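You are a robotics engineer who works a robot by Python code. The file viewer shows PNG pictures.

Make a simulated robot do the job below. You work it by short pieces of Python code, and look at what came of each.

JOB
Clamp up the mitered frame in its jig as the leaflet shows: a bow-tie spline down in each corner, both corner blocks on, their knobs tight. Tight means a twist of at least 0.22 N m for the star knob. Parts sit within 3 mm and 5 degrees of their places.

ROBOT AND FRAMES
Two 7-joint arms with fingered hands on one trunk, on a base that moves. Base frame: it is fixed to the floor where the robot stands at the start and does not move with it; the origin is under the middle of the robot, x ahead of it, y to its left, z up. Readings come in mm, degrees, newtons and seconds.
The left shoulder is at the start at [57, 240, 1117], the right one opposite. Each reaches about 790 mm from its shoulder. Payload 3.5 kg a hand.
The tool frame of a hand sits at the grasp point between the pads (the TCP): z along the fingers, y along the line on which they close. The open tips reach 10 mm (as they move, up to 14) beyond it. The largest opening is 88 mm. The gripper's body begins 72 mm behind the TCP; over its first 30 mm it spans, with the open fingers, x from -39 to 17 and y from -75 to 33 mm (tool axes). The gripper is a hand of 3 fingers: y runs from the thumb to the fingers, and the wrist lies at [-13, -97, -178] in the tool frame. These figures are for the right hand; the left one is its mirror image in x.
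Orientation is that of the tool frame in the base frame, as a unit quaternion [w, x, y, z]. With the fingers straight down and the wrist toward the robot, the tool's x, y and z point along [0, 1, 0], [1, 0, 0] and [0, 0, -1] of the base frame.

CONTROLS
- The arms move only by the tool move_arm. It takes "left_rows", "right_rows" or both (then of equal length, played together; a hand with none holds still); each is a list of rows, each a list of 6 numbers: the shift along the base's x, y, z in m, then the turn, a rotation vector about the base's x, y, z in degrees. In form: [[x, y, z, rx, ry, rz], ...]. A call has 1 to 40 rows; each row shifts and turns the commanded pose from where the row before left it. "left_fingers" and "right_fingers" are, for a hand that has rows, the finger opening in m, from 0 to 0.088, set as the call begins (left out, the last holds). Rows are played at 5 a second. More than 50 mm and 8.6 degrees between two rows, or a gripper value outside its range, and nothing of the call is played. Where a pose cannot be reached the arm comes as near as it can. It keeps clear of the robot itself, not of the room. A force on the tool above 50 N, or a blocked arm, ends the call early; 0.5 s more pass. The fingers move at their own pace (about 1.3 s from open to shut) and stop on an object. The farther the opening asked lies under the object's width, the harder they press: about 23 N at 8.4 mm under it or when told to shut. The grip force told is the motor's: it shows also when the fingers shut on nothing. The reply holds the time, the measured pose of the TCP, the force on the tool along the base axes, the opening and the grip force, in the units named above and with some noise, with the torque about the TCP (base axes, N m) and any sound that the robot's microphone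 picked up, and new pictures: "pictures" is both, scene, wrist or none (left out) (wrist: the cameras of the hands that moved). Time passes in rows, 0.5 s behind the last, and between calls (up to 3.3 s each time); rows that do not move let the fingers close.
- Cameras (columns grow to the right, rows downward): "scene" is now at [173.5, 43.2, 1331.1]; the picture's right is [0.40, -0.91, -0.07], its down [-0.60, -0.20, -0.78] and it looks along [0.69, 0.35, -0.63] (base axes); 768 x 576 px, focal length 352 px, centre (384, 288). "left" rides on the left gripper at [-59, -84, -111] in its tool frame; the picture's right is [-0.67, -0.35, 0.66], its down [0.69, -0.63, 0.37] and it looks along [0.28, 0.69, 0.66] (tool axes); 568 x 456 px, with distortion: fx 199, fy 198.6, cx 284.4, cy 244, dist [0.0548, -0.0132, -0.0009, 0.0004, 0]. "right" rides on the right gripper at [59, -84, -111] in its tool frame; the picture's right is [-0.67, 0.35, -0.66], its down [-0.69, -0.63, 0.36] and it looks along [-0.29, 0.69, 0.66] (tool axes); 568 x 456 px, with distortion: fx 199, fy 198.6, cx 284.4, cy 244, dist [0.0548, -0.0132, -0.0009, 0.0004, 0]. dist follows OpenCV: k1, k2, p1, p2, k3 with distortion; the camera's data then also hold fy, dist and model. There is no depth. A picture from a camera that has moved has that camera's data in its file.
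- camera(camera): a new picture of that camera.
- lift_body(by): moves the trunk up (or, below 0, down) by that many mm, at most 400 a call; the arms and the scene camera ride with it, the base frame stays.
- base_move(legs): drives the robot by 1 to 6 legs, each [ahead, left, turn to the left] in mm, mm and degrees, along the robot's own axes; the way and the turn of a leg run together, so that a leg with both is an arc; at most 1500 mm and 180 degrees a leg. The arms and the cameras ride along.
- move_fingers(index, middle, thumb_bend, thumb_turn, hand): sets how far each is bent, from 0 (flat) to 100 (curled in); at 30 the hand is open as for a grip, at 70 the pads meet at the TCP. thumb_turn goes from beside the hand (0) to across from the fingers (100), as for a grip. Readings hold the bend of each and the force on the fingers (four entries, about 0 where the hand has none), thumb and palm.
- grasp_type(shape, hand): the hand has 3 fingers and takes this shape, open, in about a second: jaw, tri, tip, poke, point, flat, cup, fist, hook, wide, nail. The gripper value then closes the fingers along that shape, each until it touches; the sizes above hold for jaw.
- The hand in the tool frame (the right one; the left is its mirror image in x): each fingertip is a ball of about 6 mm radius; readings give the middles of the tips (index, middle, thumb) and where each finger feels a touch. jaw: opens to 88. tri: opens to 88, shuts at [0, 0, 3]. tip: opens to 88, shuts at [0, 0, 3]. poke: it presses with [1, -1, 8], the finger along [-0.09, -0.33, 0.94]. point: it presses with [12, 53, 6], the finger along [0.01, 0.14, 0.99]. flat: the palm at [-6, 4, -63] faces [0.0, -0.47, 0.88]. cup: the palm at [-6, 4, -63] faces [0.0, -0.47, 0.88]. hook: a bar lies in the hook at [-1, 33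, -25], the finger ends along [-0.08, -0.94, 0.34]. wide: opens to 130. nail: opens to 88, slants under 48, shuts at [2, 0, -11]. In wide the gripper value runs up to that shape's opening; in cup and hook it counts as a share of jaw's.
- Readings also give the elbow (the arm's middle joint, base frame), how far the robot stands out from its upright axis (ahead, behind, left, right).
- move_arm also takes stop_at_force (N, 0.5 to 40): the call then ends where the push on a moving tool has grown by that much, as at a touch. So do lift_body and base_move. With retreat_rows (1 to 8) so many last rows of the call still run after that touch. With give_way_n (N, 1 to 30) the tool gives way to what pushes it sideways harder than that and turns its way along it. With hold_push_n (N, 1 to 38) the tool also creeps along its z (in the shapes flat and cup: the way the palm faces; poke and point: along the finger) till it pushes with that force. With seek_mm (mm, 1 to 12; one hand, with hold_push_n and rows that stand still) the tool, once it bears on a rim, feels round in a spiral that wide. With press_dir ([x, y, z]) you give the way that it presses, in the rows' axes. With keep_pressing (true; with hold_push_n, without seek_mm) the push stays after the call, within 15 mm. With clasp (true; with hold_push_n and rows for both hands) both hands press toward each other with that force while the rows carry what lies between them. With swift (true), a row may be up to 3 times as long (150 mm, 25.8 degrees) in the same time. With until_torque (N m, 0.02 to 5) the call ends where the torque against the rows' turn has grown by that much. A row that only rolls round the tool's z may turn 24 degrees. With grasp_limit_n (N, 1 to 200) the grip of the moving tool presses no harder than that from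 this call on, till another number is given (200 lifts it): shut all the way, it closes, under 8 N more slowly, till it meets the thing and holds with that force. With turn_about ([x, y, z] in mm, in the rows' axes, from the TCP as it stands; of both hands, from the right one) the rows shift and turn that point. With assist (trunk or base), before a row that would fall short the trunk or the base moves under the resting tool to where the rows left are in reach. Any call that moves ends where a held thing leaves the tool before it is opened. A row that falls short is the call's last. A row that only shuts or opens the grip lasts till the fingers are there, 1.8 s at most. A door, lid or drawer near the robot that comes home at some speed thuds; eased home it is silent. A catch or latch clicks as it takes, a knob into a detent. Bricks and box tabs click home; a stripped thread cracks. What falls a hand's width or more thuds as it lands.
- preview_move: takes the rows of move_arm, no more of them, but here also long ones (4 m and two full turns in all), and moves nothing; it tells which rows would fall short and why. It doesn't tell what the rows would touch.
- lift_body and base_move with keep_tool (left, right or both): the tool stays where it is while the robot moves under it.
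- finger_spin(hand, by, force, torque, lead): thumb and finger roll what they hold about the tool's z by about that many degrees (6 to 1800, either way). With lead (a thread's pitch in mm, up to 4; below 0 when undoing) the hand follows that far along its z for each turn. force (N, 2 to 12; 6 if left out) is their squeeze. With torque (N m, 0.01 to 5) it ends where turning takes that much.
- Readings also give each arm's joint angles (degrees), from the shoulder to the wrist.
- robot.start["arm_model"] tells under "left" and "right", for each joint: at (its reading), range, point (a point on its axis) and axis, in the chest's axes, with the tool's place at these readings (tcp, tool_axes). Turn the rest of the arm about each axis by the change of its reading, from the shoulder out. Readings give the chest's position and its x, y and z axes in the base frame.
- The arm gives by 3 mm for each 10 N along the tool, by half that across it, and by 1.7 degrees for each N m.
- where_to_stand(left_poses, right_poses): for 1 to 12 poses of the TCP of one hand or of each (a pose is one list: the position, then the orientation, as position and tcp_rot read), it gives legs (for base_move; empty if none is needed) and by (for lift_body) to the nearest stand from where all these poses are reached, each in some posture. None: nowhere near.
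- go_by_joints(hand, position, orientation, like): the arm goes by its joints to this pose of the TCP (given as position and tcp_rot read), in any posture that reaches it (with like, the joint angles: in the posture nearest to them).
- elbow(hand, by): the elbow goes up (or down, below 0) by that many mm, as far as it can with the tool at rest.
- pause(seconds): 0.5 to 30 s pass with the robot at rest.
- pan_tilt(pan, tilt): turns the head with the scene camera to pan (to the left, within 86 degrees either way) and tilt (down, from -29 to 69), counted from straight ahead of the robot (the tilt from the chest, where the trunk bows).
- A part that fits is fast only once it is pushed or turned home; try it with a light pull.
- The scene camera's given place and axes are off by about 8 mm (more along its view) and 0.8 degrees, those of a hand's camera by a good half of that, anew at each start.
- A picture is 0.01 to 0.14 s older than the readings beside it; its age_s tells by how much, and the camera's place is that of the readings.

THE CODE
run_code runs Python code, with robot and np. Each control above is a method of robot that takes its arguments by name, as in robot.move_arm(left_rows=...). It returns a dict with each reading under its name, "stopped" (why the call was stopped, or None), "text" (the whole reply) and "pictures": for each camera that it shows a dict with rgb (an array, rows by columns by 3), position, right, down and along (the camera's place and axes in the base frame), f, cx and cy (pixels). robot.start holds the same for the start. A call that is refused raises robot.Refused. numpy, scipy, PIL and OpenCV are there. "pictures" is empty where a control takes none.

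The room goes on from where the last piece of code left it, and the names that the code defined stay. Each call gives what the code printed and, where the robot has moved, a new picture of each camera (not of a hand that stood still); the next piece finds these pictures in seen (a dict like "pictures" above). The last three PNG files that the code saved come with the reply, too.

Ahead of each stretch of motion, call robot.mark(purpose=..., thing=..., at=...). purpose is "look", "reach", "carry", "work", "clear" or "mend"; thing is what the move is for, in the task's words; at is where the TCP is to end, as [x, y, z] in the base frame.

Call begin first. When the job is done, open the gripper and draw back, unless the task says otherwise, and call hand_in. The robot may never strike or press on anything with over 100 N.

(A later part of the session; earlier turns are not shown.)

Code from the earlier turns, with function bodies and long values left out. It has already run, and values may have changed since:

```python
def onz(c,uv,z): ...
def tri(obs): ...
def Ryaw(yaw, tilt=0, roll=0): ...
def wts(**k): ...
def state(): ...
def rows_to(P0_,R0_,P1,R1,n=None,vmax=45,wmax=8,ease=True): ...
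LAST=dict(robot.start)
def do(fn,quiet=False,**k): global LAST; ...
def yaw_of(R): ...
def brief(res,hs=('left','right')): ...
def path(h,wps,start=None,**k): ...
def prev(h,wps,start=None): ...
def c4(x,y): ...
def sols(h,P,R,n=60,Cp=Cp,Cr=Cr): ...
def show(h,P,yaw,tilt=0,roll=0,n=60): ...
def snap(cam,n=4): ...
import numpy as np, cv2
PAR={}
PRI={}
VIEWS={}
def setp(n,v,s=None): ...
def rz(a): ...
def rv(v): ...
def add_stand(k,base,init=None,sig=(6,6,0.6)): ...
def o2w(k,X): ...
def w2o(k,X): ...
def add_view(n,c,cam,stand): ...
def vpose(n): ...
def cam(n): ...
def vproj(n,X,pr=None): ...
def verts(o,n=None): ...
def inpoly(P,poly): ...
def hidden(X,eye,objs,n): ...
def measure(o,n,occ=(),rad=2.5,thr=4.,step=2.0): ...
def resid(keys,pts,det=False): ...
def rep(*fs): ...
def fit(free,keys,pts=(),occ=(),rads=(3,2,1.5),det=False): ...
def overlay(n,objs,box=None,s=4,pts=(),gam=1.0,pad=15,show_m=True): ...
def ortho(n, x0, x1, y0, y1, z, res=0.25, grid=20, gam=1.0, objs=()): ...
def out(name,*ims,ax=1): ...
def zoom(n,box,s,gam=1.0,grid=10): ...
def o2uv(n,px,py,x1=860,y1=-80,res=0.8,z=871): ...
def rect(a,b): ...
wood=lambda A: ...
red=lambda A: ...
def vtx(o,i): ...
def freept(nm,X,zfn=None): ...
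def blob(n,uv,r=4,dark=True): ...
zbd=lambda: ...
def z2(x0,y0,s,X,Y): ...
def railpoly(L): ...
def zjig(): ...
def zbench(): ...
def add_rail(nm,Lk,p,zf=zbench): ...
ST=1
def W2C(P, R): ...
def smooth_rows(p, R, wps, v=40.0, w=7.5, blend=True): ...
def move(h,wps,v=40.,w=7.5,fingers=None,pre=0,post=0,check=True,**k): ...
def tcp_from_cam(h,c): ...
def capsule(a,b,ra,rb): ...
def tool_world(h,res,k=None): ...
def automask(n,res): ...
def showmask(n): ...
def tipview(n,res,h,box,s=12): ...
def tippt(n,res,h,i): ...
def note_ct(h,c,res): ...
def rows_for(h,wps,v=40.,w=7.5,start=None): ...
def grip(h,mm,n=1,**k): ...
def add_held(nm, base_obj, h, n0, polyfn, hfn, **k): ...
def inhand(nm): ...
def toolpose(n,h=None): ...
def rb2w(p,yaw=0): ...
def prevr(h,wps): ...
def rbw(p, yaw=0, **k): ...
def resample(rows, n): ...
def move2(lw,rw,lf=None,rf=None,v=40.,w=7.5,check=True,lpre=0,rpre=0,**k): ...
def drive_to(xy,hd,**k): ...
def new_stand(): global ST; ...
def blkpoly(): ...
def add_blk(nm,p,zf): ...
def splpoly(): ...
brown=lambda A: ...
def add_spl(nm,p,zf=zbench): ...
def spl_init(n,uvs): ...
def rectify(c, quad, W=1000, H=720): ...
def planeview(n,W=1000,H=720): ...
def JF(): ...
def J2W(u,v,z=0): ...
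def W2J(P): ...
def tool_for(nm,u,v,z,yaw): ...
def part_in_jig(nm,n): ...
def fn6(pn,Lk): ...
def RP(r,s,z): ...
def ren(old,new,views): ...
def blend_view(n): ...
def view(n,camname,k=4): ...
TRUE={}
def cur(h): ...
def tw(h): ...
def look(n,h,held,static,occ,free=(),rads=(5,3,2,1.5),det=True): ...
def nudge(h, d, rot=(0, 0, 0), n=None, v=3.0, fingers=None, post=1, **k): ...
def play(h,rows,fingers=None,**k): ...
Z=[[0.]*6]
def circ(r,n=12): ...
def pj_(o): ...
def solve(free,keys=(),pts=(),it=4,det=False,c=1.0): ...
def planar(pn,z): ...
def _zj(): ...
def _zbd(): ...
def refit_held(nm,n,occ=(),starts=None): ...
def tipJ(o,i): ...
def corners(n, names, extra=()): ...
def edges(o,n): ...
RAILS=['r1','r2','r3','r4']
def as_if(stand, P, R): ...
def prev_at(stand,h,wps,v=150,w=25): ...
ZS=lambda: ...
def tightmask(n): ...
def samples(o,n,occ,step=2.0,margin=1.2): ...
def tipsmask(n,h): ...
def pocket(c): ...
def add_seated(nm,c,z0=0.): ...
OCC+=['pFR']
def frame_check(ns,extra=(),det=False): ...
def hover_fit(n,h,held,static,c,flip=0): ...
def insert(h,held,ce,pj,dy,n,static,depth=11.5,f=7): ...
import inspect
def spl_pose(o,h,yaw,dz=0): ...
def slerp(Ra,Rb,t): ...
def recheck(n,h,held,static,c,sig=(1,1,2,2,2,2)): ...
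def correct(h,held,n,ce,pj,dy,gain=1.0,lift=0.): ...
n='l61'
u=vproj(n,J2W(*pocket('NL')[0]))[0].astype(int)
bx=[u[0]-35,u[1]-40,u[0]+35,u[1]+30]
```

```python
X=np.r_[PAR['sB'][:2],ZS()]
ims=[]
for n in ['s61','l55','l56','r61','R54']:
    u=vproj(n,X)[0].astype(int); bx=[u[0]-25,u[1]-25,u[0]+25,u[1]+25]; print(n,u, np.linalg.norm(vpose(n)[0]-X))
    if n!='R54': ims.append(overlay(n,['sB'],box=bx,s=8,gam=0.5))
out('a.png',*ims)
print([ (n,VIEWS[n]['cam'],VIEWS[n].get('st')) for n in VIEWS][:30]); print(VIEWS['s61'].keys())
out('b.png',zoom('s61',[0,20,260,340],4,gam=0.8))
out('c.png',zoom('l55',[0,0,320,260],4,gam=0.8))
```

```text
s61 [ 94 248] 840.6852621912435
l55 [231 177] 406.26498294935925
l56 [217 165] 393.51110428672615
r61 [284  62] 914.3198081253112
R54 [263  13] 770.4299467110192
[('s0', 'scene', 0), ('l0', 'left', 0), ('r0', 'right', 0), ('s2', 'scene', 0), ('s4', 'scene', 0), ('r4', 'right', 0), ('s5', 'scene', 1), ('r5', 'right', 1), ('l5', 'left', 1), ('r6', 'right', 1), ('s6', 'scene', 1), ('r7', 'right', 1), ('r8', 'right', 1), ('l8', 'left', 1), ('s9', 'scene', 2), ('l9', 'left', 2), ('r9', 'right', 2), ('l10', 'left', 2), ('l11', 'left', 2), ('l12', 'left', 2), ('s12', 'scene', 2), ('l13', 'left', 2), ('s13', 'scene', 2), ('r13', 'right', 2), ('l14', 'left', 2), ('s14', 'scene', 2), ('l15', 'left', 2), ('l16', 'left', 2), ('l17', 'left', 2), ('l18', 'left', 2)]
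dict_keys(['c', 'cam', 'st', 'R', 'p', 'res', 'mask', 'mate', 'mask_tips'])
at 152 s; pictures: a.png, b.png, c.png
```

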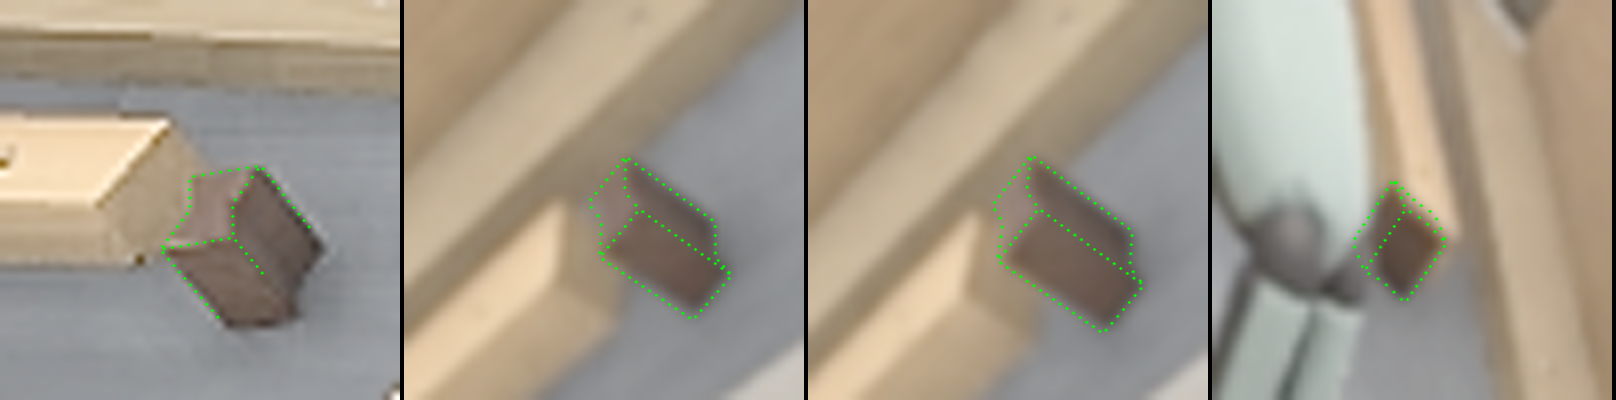

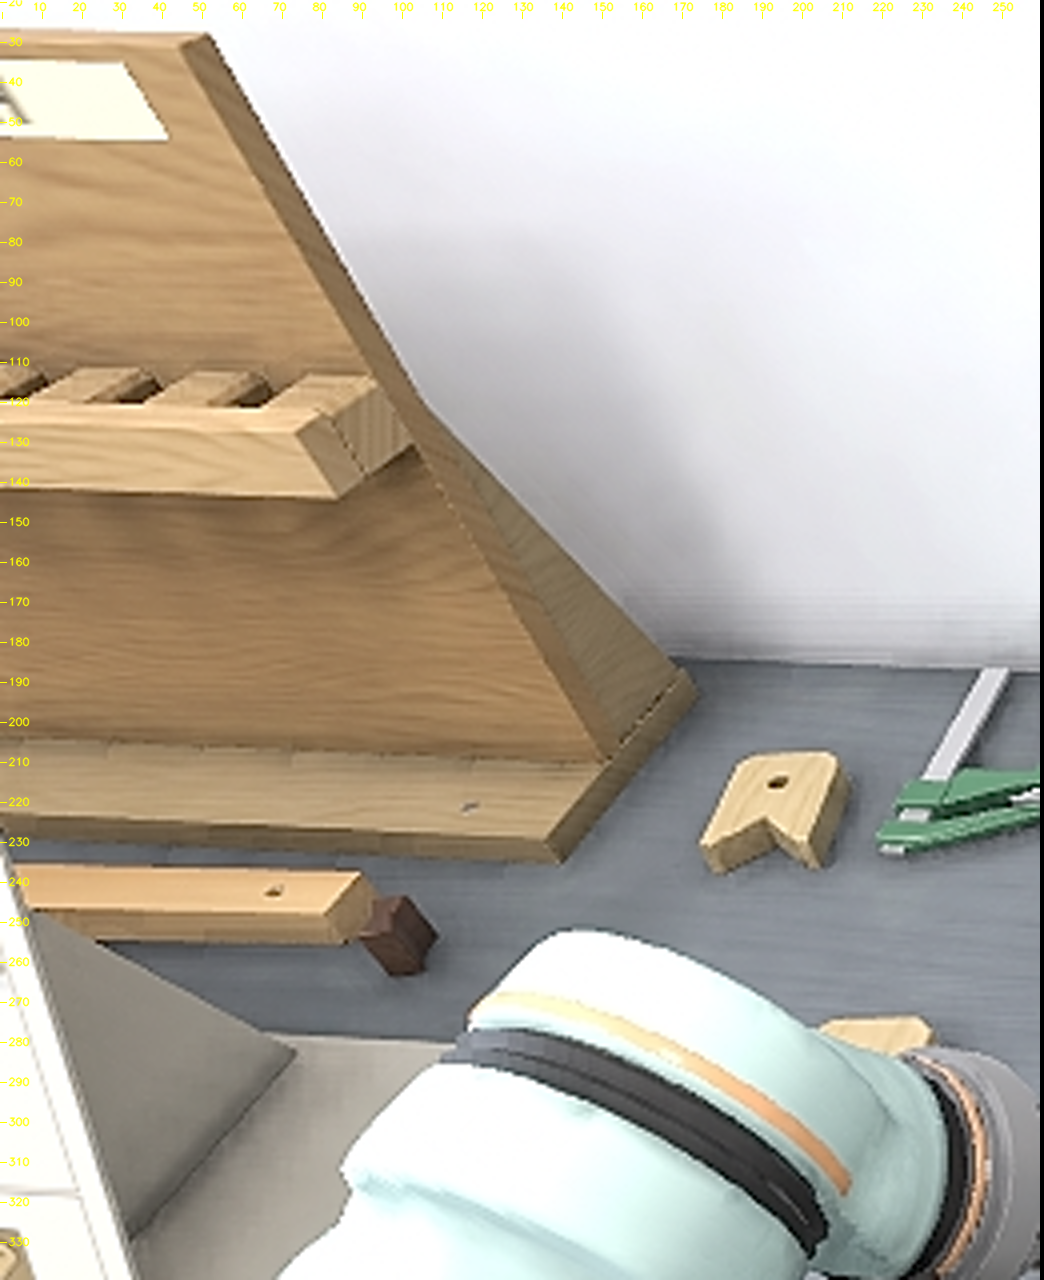

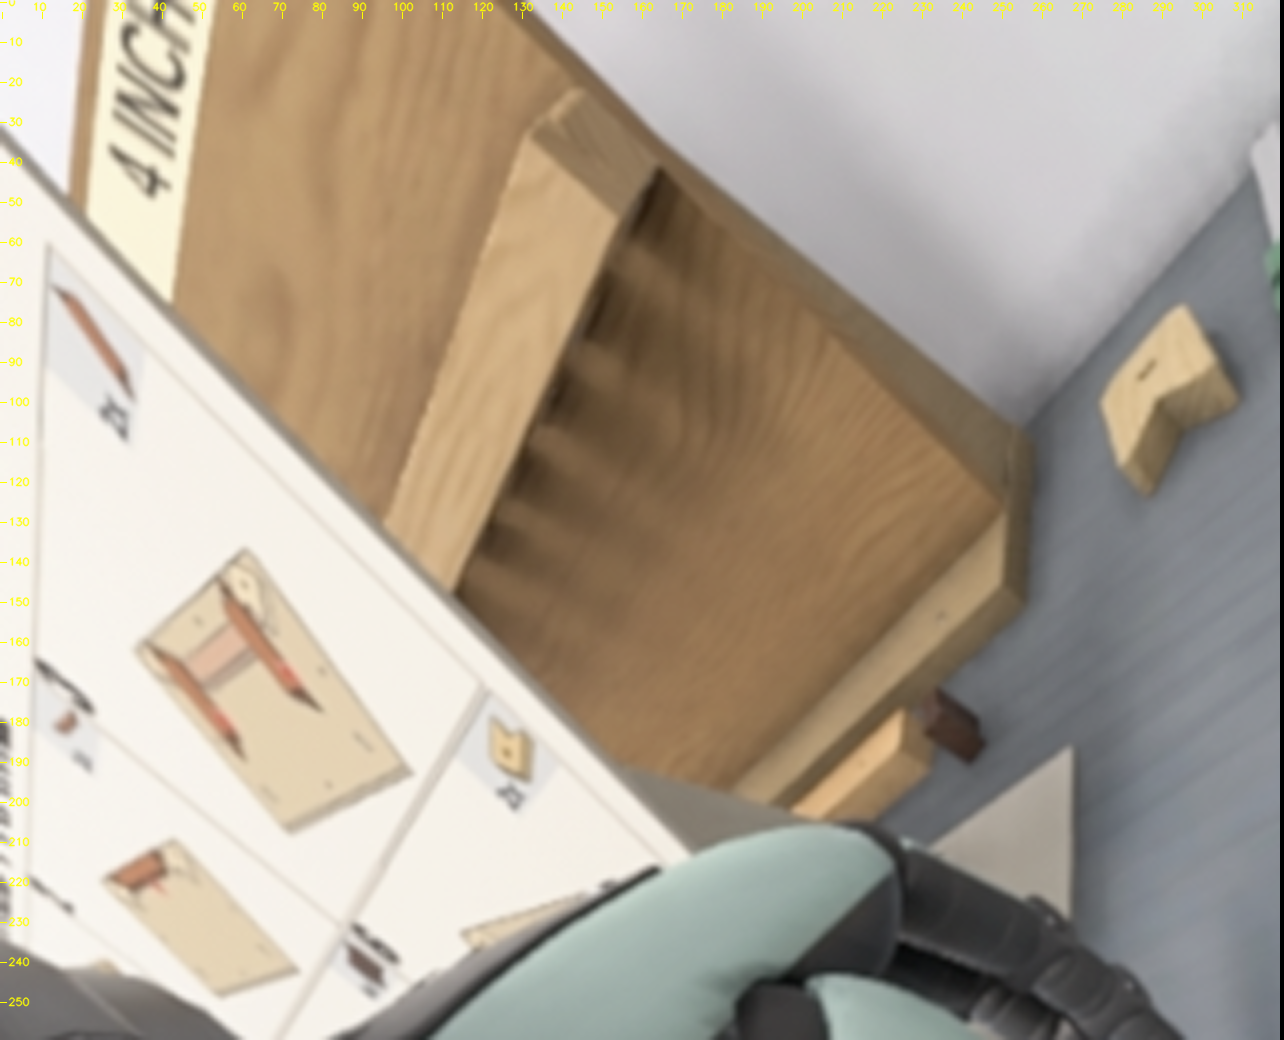

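```python
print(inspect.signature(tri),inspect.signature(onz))
def ray(n,uv):
    e,Rv=vpose(n); best=None
    from scipy.optimize import least_squares
    f=lambda a: vproj(n,e+Rv@np.r_[a,1.]*300)[0]-np.array(uv)
    c=VIEWS[n]['c']; a=least_squares(f,[(uv[0]-c['cx'])/c['f'],(uv[1]-c['cy'])/c['f']]).x; d=Rv@np.r_[a,1.]; return e,d/np.linalg.norm(d)
def tri2(*obs):
    A=np.zeros((3,3)); b=np.zeros(3); L=[ray(n,uv) for n,uv in obs]
    for e,d in L: M=np.eye(3)-np.outer(d,d); A+=M; b+=M@e
    X=np.linalg.solve(A,b); return X,[round(float(np.linalg.norm(np.cross(X-e,d))),1) for e,d in L]
for nm,a,b in [('shelf top fr',(74,127),(132.5,33.7)),('shelf bot fr',(84.5,144.5),(155,53.2)),('shelf bot back',(103,131),(165,41.5)),('base fr top',(136,229),(250,146.5)),('panel foot',(151,209.5),(249,125)),('strip tf',(81,248),(224,189)),('strip tb',(89.5,237.5),(225.5,176.5))]:
    print(nm,*tri2(('s61',a),('l55',b)))
fit(['sB'],[('sB',n) for n in ['s61','l55','l56','s54']],occ=['sB'],rads=(2,1.5),det=True); rep('sB')
# leaflet stand
print(ray('s61',(73.5,282.5)))
for uv in [(73.5,282.5),(33,329),(123,281)]:
    e,d=ray('s54',uv); print(uv,e+d*(859-e[2])/d[2])
print(LAST['right_joint angles'],LAST['right_elbow'])
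print(robot.start['arm_model']['right'])
```

```text
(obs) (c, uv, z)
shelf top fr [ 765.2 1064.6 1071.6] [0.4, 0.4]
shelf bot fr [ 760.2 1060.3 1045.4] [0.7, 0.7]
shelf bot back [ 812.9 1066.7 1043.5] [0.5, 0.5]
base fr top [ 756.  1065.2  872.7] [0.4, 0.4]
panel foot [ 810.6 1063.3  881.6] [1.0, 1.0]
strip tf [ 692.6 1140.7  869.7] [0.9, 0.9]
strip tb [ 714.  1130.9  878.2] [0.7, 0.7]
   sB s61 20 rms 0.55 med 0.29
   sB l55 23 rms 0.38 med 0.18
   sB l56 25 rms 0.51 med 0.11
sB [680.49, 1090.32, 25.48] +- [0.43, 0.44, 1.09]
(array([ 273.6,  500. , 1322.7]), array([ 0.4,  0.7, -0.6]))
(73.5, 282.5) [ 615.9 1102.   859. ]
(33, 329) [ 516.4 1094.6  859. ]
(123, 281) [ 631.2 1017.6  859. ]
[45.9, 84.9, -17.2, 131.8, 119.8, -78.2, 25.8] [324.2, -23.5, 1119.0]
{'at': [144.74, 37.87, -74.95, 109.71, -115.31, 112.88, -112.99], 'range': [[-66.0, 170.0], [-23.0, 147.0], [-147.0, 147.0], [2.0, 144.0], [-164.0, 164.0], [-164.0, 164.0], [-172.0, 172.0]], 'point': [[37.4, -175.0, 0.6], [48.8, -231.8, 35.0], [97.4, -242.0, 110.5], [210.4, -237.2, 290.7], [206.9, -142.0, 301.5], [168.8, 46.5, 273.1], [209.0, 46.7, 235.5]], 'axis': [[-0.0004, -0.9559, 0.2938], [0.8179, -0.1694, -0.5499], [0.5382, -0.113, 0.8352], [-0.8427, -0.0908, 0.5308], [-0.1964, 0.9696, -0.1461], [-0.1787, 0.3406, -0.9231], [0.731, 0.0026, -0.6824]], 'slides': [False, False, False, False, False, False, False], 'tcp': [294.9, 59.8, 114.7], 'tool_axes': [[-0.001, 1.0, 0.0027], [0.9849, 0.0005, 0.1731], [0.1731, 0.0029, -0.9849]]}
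at 152 s; pictures: none, as the robot has not moved
```

```python
for uv in [(2,46),(70,65),(138,84),(165,5),(145,70)]:
    e,d=ray('r61',uv); print(uv,(e+d*(0-e[2])/d[2]).round(0),(e+d*(858-e[2])/d[2]).round(0))
yB=PAR['sB'][2]+90
def RB_(roll): return Ryaw(yB,roll=roll)
for roll in (-8,8):
    R=RB_(roll); print(roll, R[:,2].round(2), (np.r_[PAR['sB'][:2],882]+R@[-13,-97,-178]).round(0))
out('a.png',zoom('r61',[0,0,568,456],2,gam=0.9))
print(PAR['bA'],PAR['bB'])
```

```text
(2, 46) [-178. 1498.    0.] [281. 537. 858.]
(70, 65) [  10. 1615.    0.] [324. 565. 858.]
(138, 84) [ 263. 1789.    0.] [383. 605. 858.]
(165, 5) [ 216. 2922.    0.] [372. 868. 858.]
(145, 70) [ 266. 1960.    0.] [384. 645. 858.]
-8 [ 0.1  0.1 -1. ] [ 711.  998. 1060.]
8 [-0.1 -0.1 -1. ] [ 756. 1019. 1056.]
[603.3 833.8  10.4] [781.  960.8  12.7]
at 152 s; pictures: a.png
```

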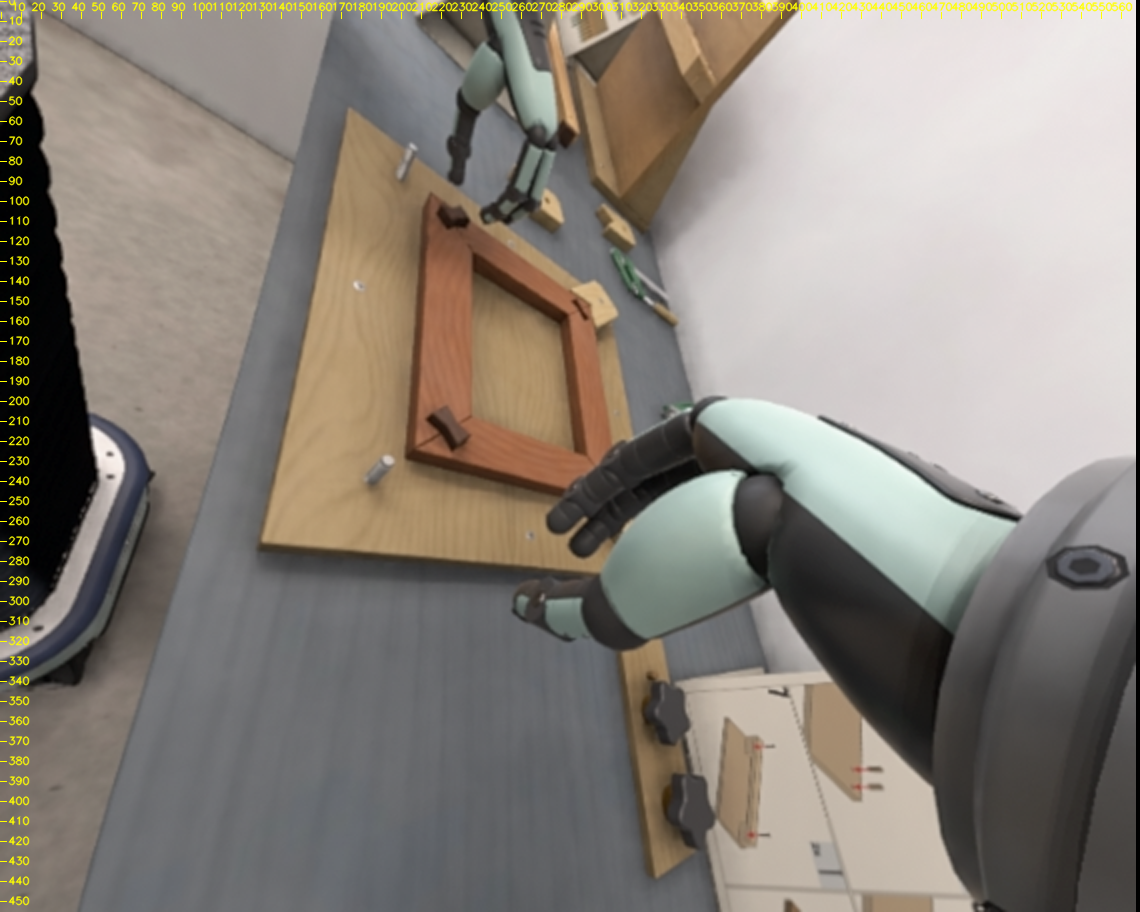

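```python
for uv in [(45,2),(100,47),(146,81)]:
    e,d=ray('r61',uv); print(uv,(e+d*(0-e[2])/d[2]).round(0))
RB=RB_(-8); PB=np.r_[PAR['sB'][:2],882]
ce,hd=pocket('FL'); RF=Ryaw(48.8,roll=-8); PF_=J2W(ce[0],ce[1],ce[2]+28)
hB=PAR['bB'][2]; PbB=np.r_[PAR['bB'][:2]+22*np.array([np.cos(np.radians(hB)),np.sin(np.radians(hB))]),872]
for st in [(125,900,29),(125,860,29),(130,900,20),(130,950,15),(135,820,29),(135,780,35),(140,950,4)]:
    s=prev_at(st,'right',[(np.array([660,900,980.]),Ryaw(100)),(PB+[0,0,40],RB),(PB,RB),(PB+[0,0,40],RB),(np.array([660,800,960.]),Ryaw(80)),(PF_,RF),(PF_-[0,0,15],RF),(PF_+[0,0,40],RF),(PbB+[0,0,40],Ryaw(hB+90)),(PbB,Ryaw(hB+90))])
    sh=np.r_[st[:2],1117]+rz(st[2])@[57,-240,0]
    print(st,s[:200],np.linalg.norm(PB+RB@[-13,-97,-178]-sh).round(),np.linalg.norm(PbB+Ryaw(hB+90)@[-13,-97,-178]-sh).round(),np.linalg.norm(PF_+RF@[-13,-97,-178]-sh).round())
```

```text
(45, 2) [-193. 1963.    0.]
(100, 47) [  57. 1893.    0.]
(146, 81) [ 291. 1863.    0.]
(125, 900, 29) every row is in reach 508.0 571.0 329.0
(125, 860, 29) every row is in reach 531.0 583.0 314.0
(130, 900, 20) every row is in reach 542.0 602.0 343.0
(130, 950, 15) every row is in reach 537.0 610.0 375.0
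(135, 820, 29) every row is in reach 549.0 589.0 293.0
(135, 780, 35) every row is in reach 550.0 582.0 271.0
(140, 950, 4) right hand would fall short: row 11 (row 11: the arm is stretched; short by 47.0 mm and 5.0 degrees; the last pose is in reach with the trunk moved by -100.0 mm; with assist the robot looks for a plac 576.0 646.0 399.0
at 152 s; pictures: scene
```

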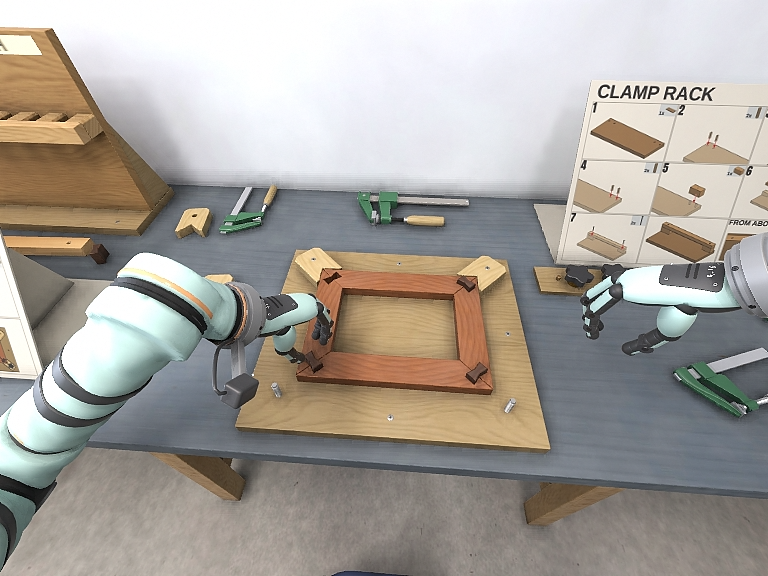

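```python
pl,Rl=tw('left'); PL,RL=rbw([350,290,1000],-55)
robot.mark(purpose="clear",thing="bow-tie spline",at=list(w2o(ST,PL)))
res=move('left',[(pl+[0,0,35],Rl),(PL,RL)],v=40)
print(LAST['left_elbow'],LAST['stands out'],LAST['left_joint angles'])
assert res is not None and res['stopped'] is None
robot.mark(purpose="reach",thing="bow-tie spline",at=list(w2o(ST,PB)))
res=drive_to((128,880),29)
print(res['text'][:300])
```

```text
t 154.2 stopped None base [90.7, 473.4, 5.5] chest [114.5, 478.6, 1120.5]
  left [411.0, 795.3, 1000.2] yaw -49.5 z [0.001, -0.002, -1.0] F [0.2, -0.3, -0.4] T [0.0, 0.02, 0.02] w 20.0 g 0.0
  >> ["left joints allow a turn about the tool's z of: [50.0, -30.0]"]
[175.5, 996.1, 986.2] [445.0, 252.0, 584.0, 589.0] [17.8, 62.0, 24.9, 134.9, 135.5, -117.1, 32.4]
leg [146.9 385.7] 25.108384932608
t 157.2 stopped None base [110.1, 888.9, 31.1] chest [131.3, 902.1, 1120.6]
  left [263.8, 1315.0, 999.4] yaw -24.1 z [0.0, -0.004, -1.0] F [0.0, 0.2, -0.4] T [0.0, 0.0, 0.01] w 20.0 g 0.1
  right [565.7, 913.5, 1010.2] yaw 86.1 z [0.0, 0.0, -1.0] F [-0.1, 0.1, -0.5] T [-0.01, -0.01, 0.0] w 20.6 g 0.1
time: 157.2
left_position: [263.8, 1315.0, 999.4]
left_tcp_rot: [0.002, 0.839, 0.544, -0.001]
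left_ft_force: [0.0, 0.2, -0.4]
left_torque: [0.0, 0.0, 0.01]
left_width: 20.0
left_grasp_force: 0.1
left_shape: jaw
left_bend: [60.0, 60.0, 61.0, 100.0]
left_finger forces: [0.1, 0.1, 0.0, 0.0, 0.0, 0.1]
l
at 157 s; pictures: scene, right, left
```

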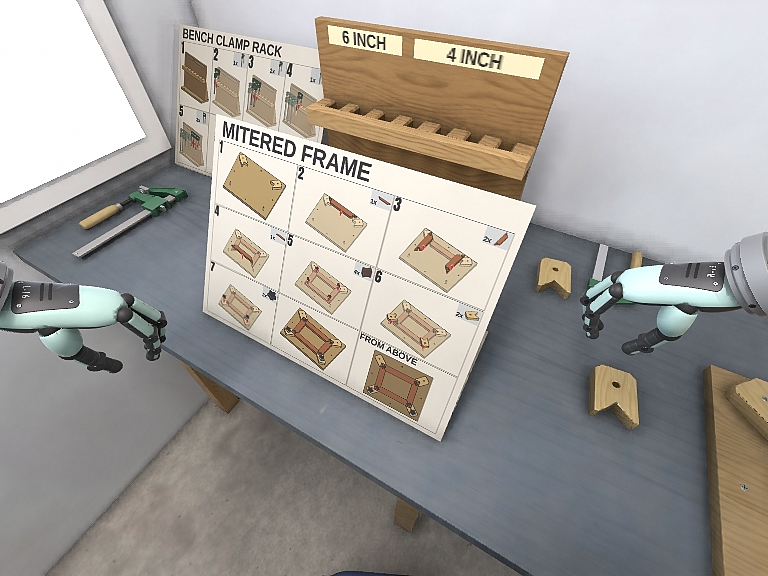

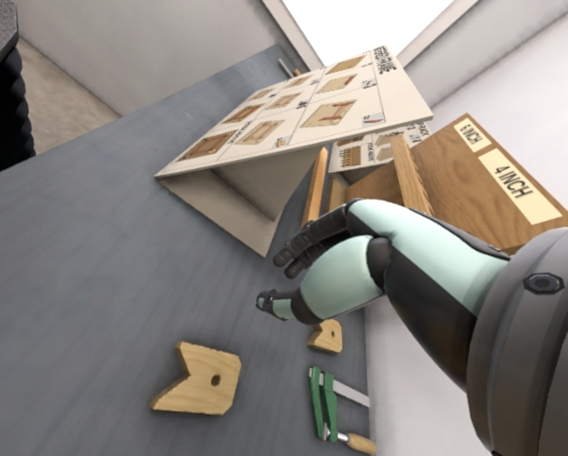

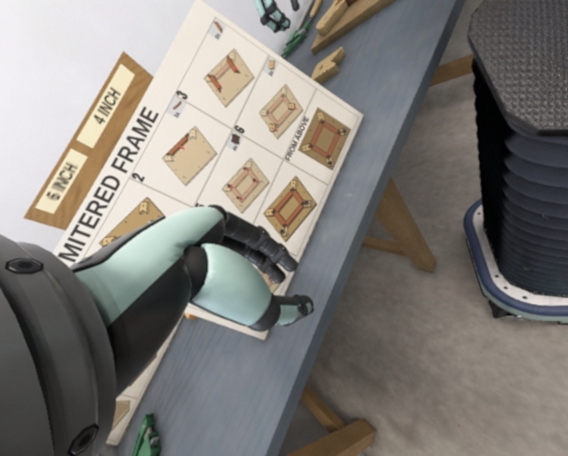

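```python
view('s62','scene'); view('r62','right'); tightmask('r62')
out('b.png',zoom('s62',[270,270,470,440],6,gam=1.0))
robot.mark(purpose="look",thing="jig",at=LAST['right_position'])
res=do('pan_tilt',pan=-45,tilt=42)
view('s63','scene')
print(PAR['st%d'%ST],ST)
out('a.png',overlay('s63',RAILS+['jig','bL','bR','bA','bB'],box=[0,0,768,576],s=2,gam=0.9))
```

```text
t 158.7 stopped None base [110.2, 888.7, 31.1] chest [131.2, 899.4, 1119.3]
  left [262.8, 1314.4, 1001.4] yaw -24.1 z [-0.002, -0.004, -1.0] F [0.5, -0.1, -0.4] T [0.03, 0.03, 0.04] w 20.0 g 0.1
  right [564.8, 912.4, 1009.4] yaw 86.1 z [0.002, 0.002, -1.0] F [-0.4, 0.7, 0.3] T [0.03, 0.0, 0.03] w 20.6 g 0.1
[17.5 -2.3 -1.6] 6
at 159 s; pictures: scene, b.png, a.png
```

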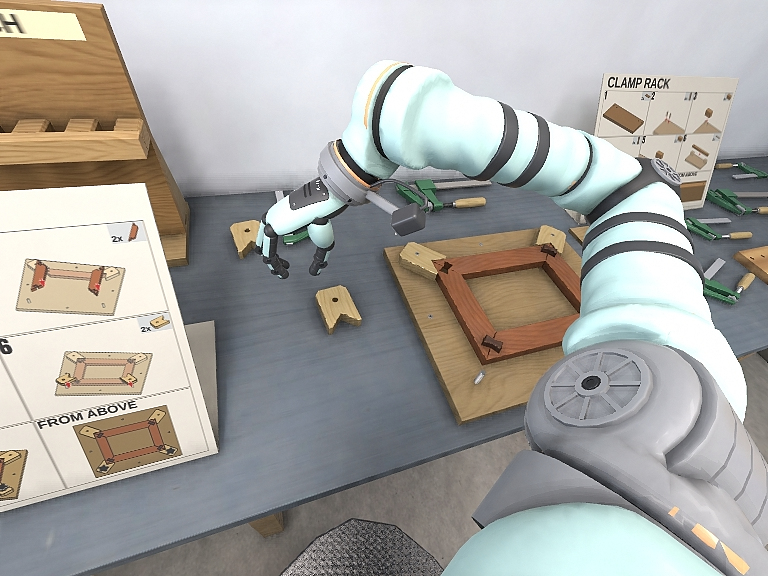

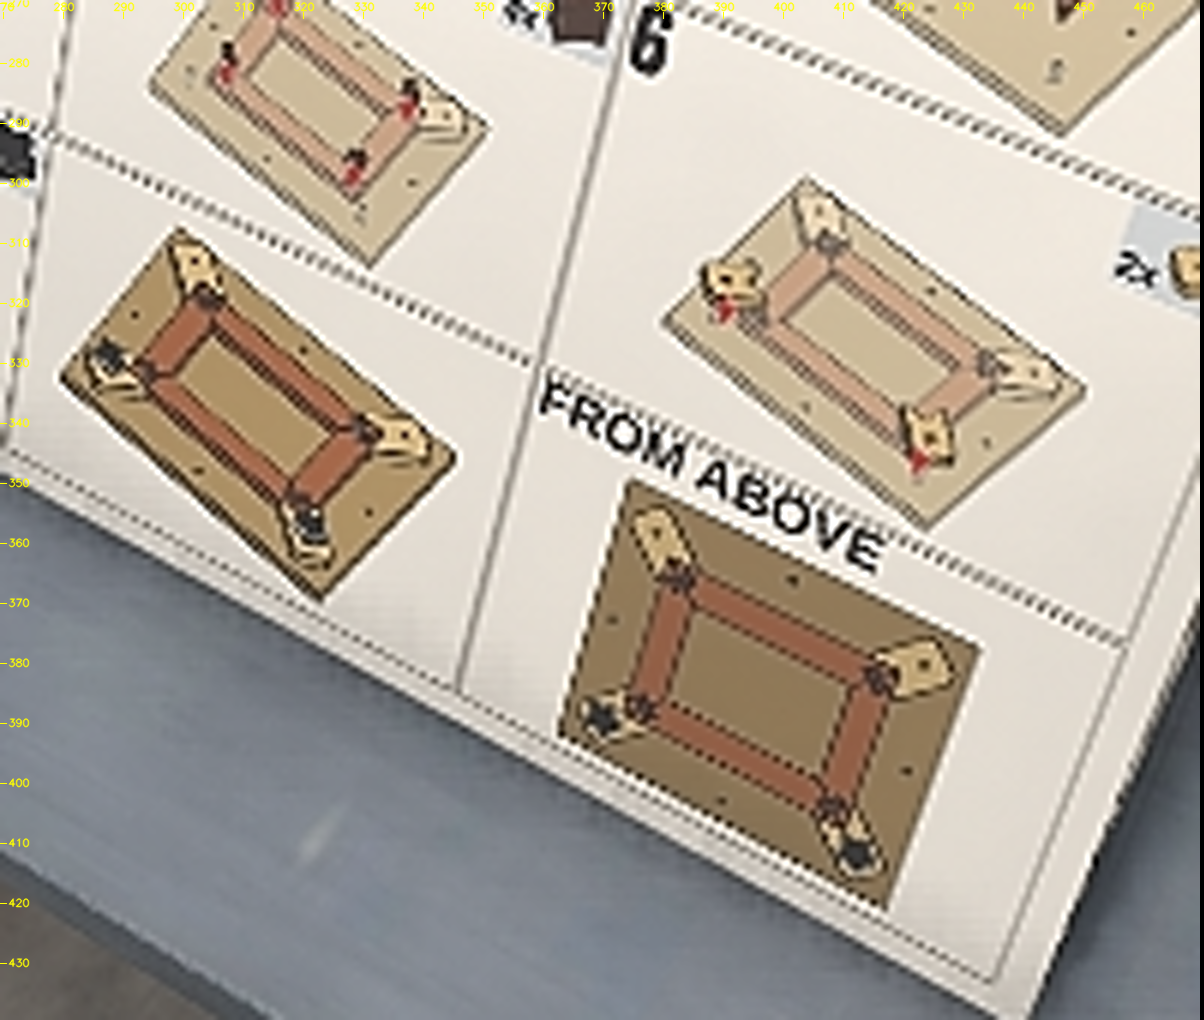

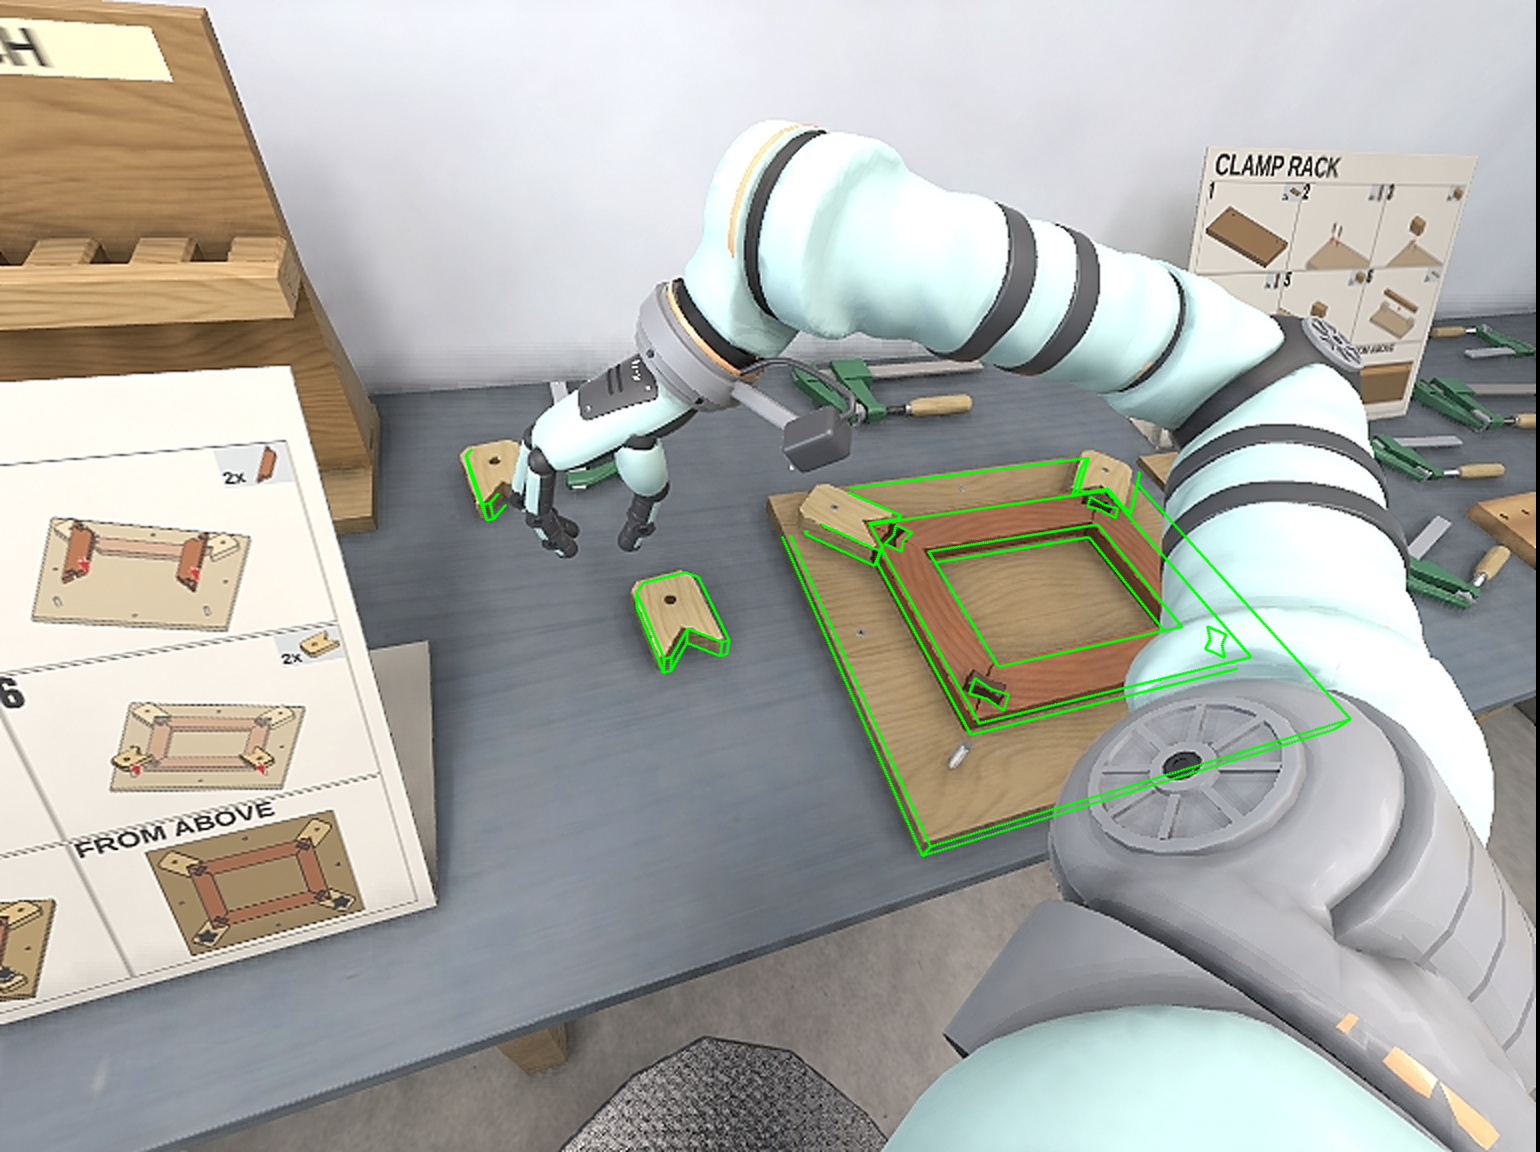

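```python
VIEWS['s63']['mask']=list(VIEWS['s63']['mask'])+[[(590,200),(578,300),(560,330),(555,362),(520,410),(520,576),(768,576),(768,150),(590,150)]]
st='st%d'%ST; print(PRI[st],PRI['vs63'])
K=[(o,'s63') for o in RAILS+['jig','bL','bR','bA','bB','pNL']]+[('bA','s62'),('bB','s62'),('jig','s62'),('bA','r62'),('bB','r62')]
fit([st],[(o,'s63') for o in ['jig','bA','bL','r1','r2']],occ=OCC,rads=(7,5,3,2))
rep(st)
fit([st,'vs63','vs62','vr62','bA','bB'],K,occ=OCC,rads=(3,2,1.5),det=True); rep(st,'vs63','vs62','vr62','bA','bB'); TRUE['right']=('r62',LAST)
im=overlay('r62',['bA','bB','sB'],box=[0,0,568,456],s=2,gam=0.9)
out('a.png',overlay('s63',RAILS+['jig','bL','bR','bA','bB'],box=[200,180,640,440],s=3,gam=0.9)); out('b.png',im)
print('leaflet top',tri2(('s62',(535.5,205)),('s63',(145,183.5)),('r62',(431,117))))
print('leaflet bot',tri2(('s62',(442,440)),('s63',(218,452)),('r62',(154,177))))
print('shelf',tri2(('s62',(521,164)),('s63',(138,131)),('s61',(74,127))))
print('panel top',tri2(('s62',(567,55)),('s61',(45,31.5))))
```

```text
(array([17.5, -2.3, -1.6]), array([10., 10.,  1.])) (array([0., 0., 0., 0., 0., 0.]), array([0.4, 0.4, 0.4, 0.1, 0.1, 0.1]))
st6 [15.33, -3.95, -1.91] +- [0.19, 0.29, 0.04]
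   r1 s63 145 rms 0.34 med 0.15
   r2 s63 139 rms 0.28 med 0.17
   r3 s63 106 rms 0.28 med 0.11
   r4 s63 72 rms 0.37 med 0.08
   jig s63 196 rms 0.32 med 0.12
   bL s63 57 rms 0.47 med 0.29
   bR s63 33 rms 0.34 med 0.16
   bA s63 102 rms 0.40 med 0.15
   bB s63 40 rms 0.46 med 0.25
   pNL s63 22 rms 0.51 med 0.30
   bA s62 132 rms 0.44 med 0.18
   bB s62 84 rms 0.36 med 0.15
   jig s62 92 rms 0.28 med 0.14
   bA r62 164 rms 0.35 med 0.17
   bB r62 53 rms 0.42 med 0.15
st6 [15.64, -3.37, -1.99] +- [0.43, 0.49, 0.05]
vs63 [0.04, -0.05, -0.48, 0.0, -0.02, -0.03] +- [0.34, 0.34, 0.3, 0.03, 0.04, 0.04]
vs62 [0.17, -0.06, 0.38, 0.04, -0.02, 0.01] +- [0.35, 0.35, 0.35, 0.04, 0.04, 0.04]
vr62 [-0.4, 0.15, -0.01, -0.04, 0.04, 0.03] +- [0.41, 0.42, 0.38, 0.08, 0.07, 0.08]
bA [603.67, 833.9, 10.19] +- [0.26, 0.12, 0.13]
bB [781.15, 961.05, 12.37] +- [0.43, 0.23, 0.29]
leaflet top (array([ 590.1, 1015.1, 1122.9]), [0.7, 0.6, 0.3])
leaflet bot (array([ 440.4, 1004.4,  865.7]), [1.2, 1.5, 0.5])
shelf (array([ 768.7, 1067.6, 1071. ]), [6.4, 7.6, 1.3])
panel top (array([ 815. , 1066.8, 1187.5]), [0.8, 0.8])
at 159 s; pictures: a.png, b.png
```

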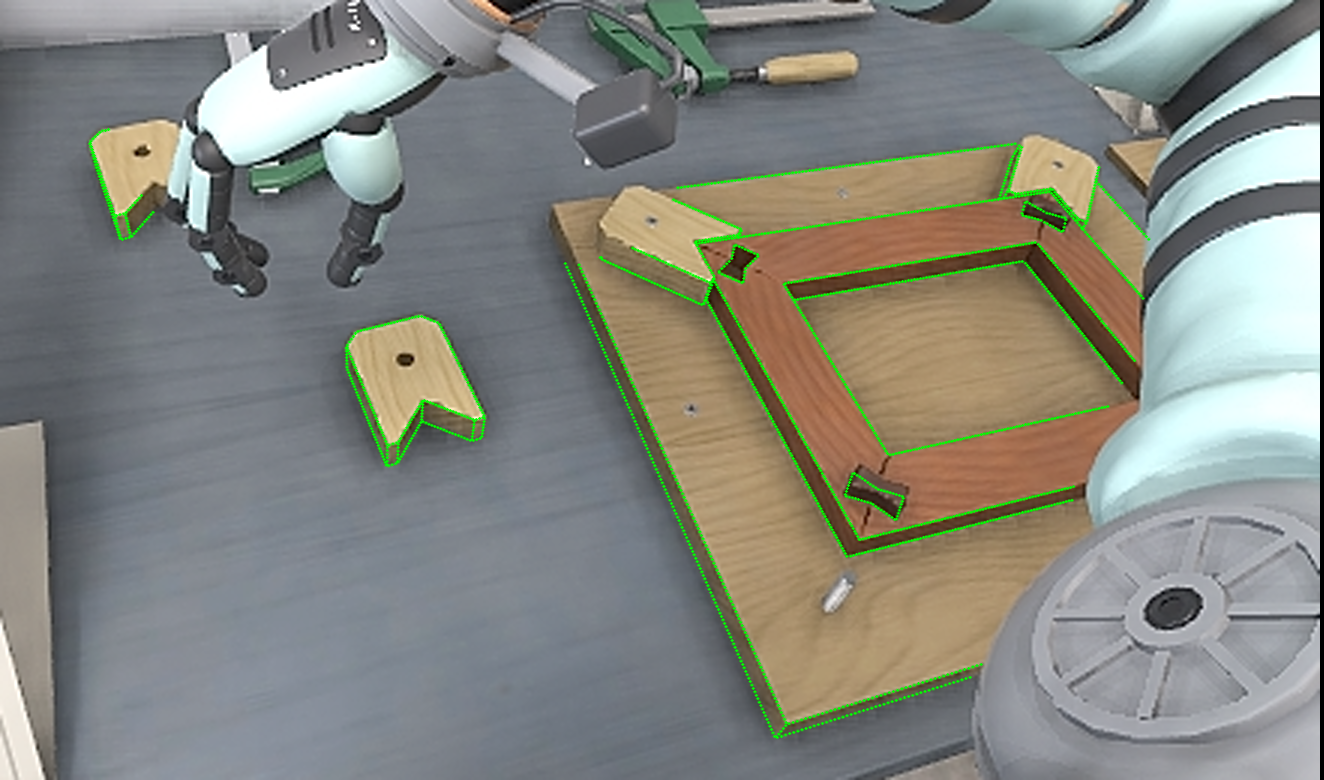

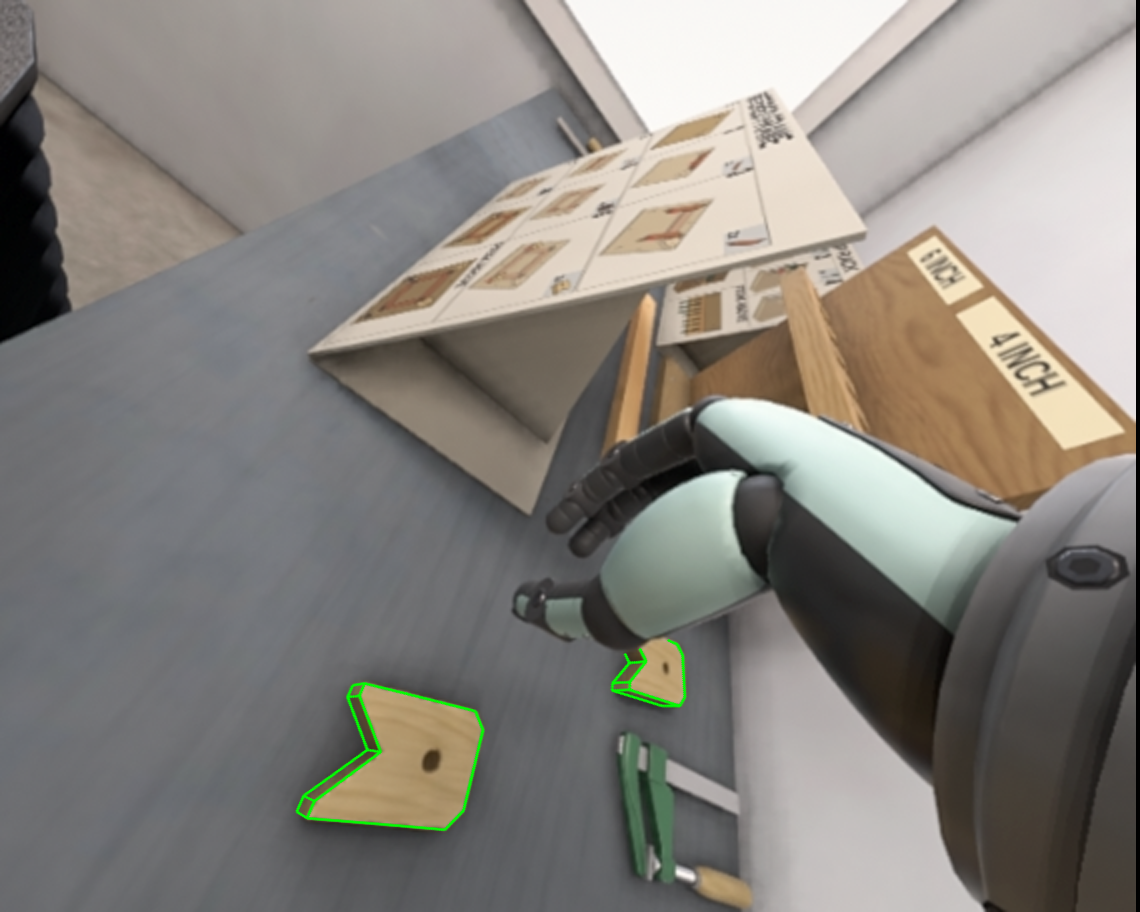

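```python
P,R=tw('right'); Wp=P+R@[-13,-97,-178]; e=vpose('s63')[0]
u=vproj('s63',Wp)[0]; zc=(Wp-e)@vpose('s63')[1][:,2]; print(P,Wp,u,zc,352/zc, o2w(ST,LAST['right_elbow']))
from PIL import Image,ImageDraw
im=Image.fromarray(VIEWS['s63']['c']['rgb'].astype(np.uint8)).resize((768*2,576*2),Image.BICUBIC); dr=ImageDraw.Draw(im)
def ring(X,r,col):
    d=(X-e)/np.linalg.norm(X-e); a=np.cross(d,[0,0,1]); a/=np.linalg.norm(a); b=np.cross(d,a); t=np.linspace(0,2*np.pi,60)
    uu=vproj('s63',X+r*(np.outer(np.cos(t),a)+np.outer(np.sin(t),b)))*2+1; dr.line([tuple(x) for x in uu],fill=col)
El=o2w(ST,LAST['right_elbow'])
ring(Wp,45,'red'); ring(Wp,60,'blue'); ring(Wp*.7+El*.3,45,'red'); ring(Wp*.4+El*.6,45,'red'); ring(P+R@[-13,-55,-110],40,'red'); ring(P+R@[59,-84,-111],25,'red')
im.crop((450,50,1450,650)).save('a.png')
def clear(P,R):
    Wp=P+R@[-13,-97,-178]; F=P+R@[-13,-55,-110]
    def dbox(X,lo,hi): return np.linalg.norm(np.maximum(0,np.maximum(np.array(lo)-X,X-np.array(hi))))
    sh=([759,1060,1043],[815,1400,1073]); pn=([808,1062,858],[830,1400,1190])
    lf=lambda X:min(np.linalg.norm(X-(np.array([440,1004,865])*(1-t)+np.array([590,1015,1123])*t+[0,max(0,X[1]-1015),0])) for t in np.linspace(0,1,30))
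    return dict(w_sh=round(dbox(Wp,*sh)),w_pn=round(dbox(Wp,*pn)),f_sh=round(dbox(F,*sh)),w_lf=round(lf(Wp)),cam_lf=round(lf(P+R@[59,-84,-111])),tcp_lf=round(lf(P)))
for roll in (0,-8,-12):
    for dz in (0,35,60): print(roll,dz,clear(PB+[0,0,dz],RB_(roll)))
```

```text
[ 581.   894.  1010.4] [ 583.5  795.9 1188.3] [402.6 114.6] 304.12414795780995 1.157422067151444 [ 542.1  517.4 1119.9]
0 0 {'w_sh': 57, 'w_pn': 91, 'f_sh': 68, 'w_lf': 157, 'cam_lf': 131, 'tcp_lf': 199}
0 35 {'w_sh': 61, 'w_pn': 91, 'f_sh': 48, 'w_lf': 147, 'cam_lf': 114, 'tcp_lf': 182}
0 60 {'w_sh': 74, 'w_pn': 91, 'f_sh': 45, 'w_lf': 144, 'cam_lf': 102, 'tcp_lf': 169}
-8 0 {'w_sh': 78, 'w_pn': 116, 'f_sh': 79, 'w_lf': 138, 'cam_lf': 125, 'tcp_lf': 199}
-8 35 {'w_sh': 81, 'w_pn': 116, 'f_sh': 62, 'w_lf': 126, 'cam_lf': 108, 'tcp_lf': 182}
-8 60 {'w_sh': 91, 'w_pn': 116, 'f_sh': 61, 'w_lf': 123, 'cam_lf': 97, 'tcp_lf': 169}
-12 0 {'w_sh': 90, 'w_pn': 128, 'f_sh': 85, 'w_lf': 130, 'cam_lf': 123, 'tcp_lf': 199}
-12 35 {'w_sh': 92, 'w_pn': 128, 'f_sh': 70, 'w_lf': 116, 'cam_lf': 107, 'tcp_lf': 182}
-12 60 {'w_sh': 101, 'w_pn': 128, 'f_sh': 68, 'w_lf': 113, 'cam_lf': 95, 'tcp_lf': 169}
at 159 s; pictures: a.png
```

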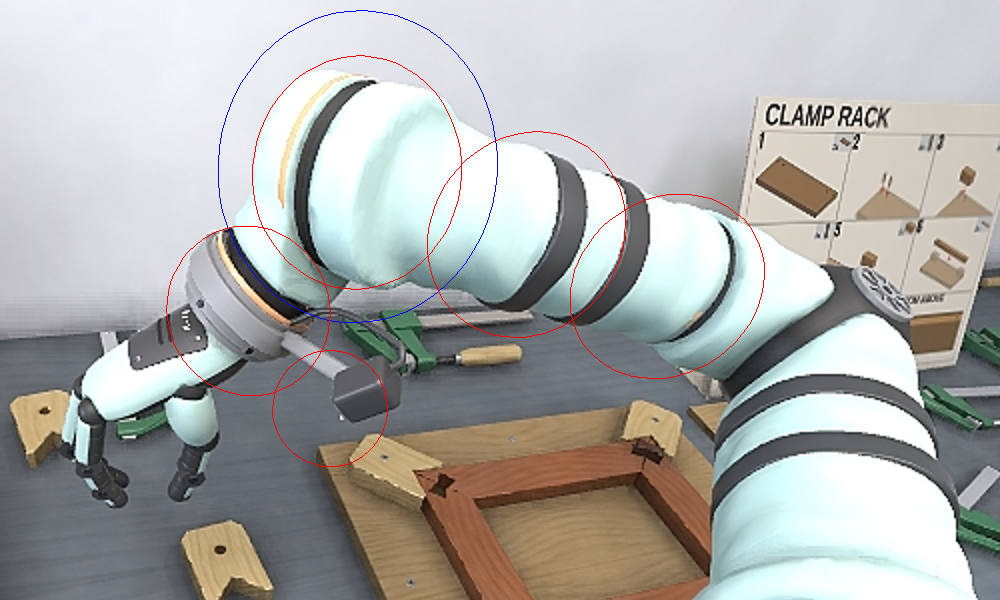

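```python
def splB(dz=0):
    R0=Ryaw(PAR['sB'][2]+90); return np.r_[PAR['sB'][:2],ZS()-3+dz]+1.5*R0[:,0]+0.8*R0[:,1], Ryaw(PAR['sB'][2]+90,roll=-8)
PB,RB=splB()
robot.mark(purpose="reach",thing="bow-tie spline",at=list(w2o(ST,PB)))
res=move('right',[(np.array([668,975,955.]),Ryaw(106,roll=-6)),(np.array([680,1050,922.]),RB),(PB+[0,0,32],RB)],v=32,fingers=27)
print(o2w(ST,LAST['right_elbow']))
view('r64','right'); tightmask('r64')
fit(['sB'],[('sB','r64')],occ=['sB'],rads=(5,3,2,1.5),det=True); rep('sB'); TRUE['right']=('r64',LAST)
u=vproj('r64',np.r_[PAR['sB'][:2],ZS()])[0].astype(int); bx=[u[0]-45,u[1]-45,u[0]+45,u[1]+45]
out('a.png',overlay('r64',['sB'],box=bx,s=7,gam=0.5))
print(tw('right')[0],splB()[0])
```

```text
t 161.1 stopped None base [110.1, 888.7, 31.1] chest [131.8, 901.0, 1120.4]
  right [656.1, 1111.7, 912.1] yaw 117.5 z [0.124, 0.065, -0.99] F [0.1, -0.8, -0.4] T [0.0, 0.02, -0.03] w 25.1 g 0.0
  >> ["right joints allow a turn about the tool's z of: [160.0, -90.0]"]
[ 595.1  739.5 1019.6]
   sB r64 60 rms 0.34 med 0.19
sB [681.07, 1091.7, 21.36] +- [0.13, 0.19, 1.0]
[ 678.5 1089.1  912.7] [ 679.4 1091.9  882.3]
at 161 s; pictures: scene, right, a.png
```

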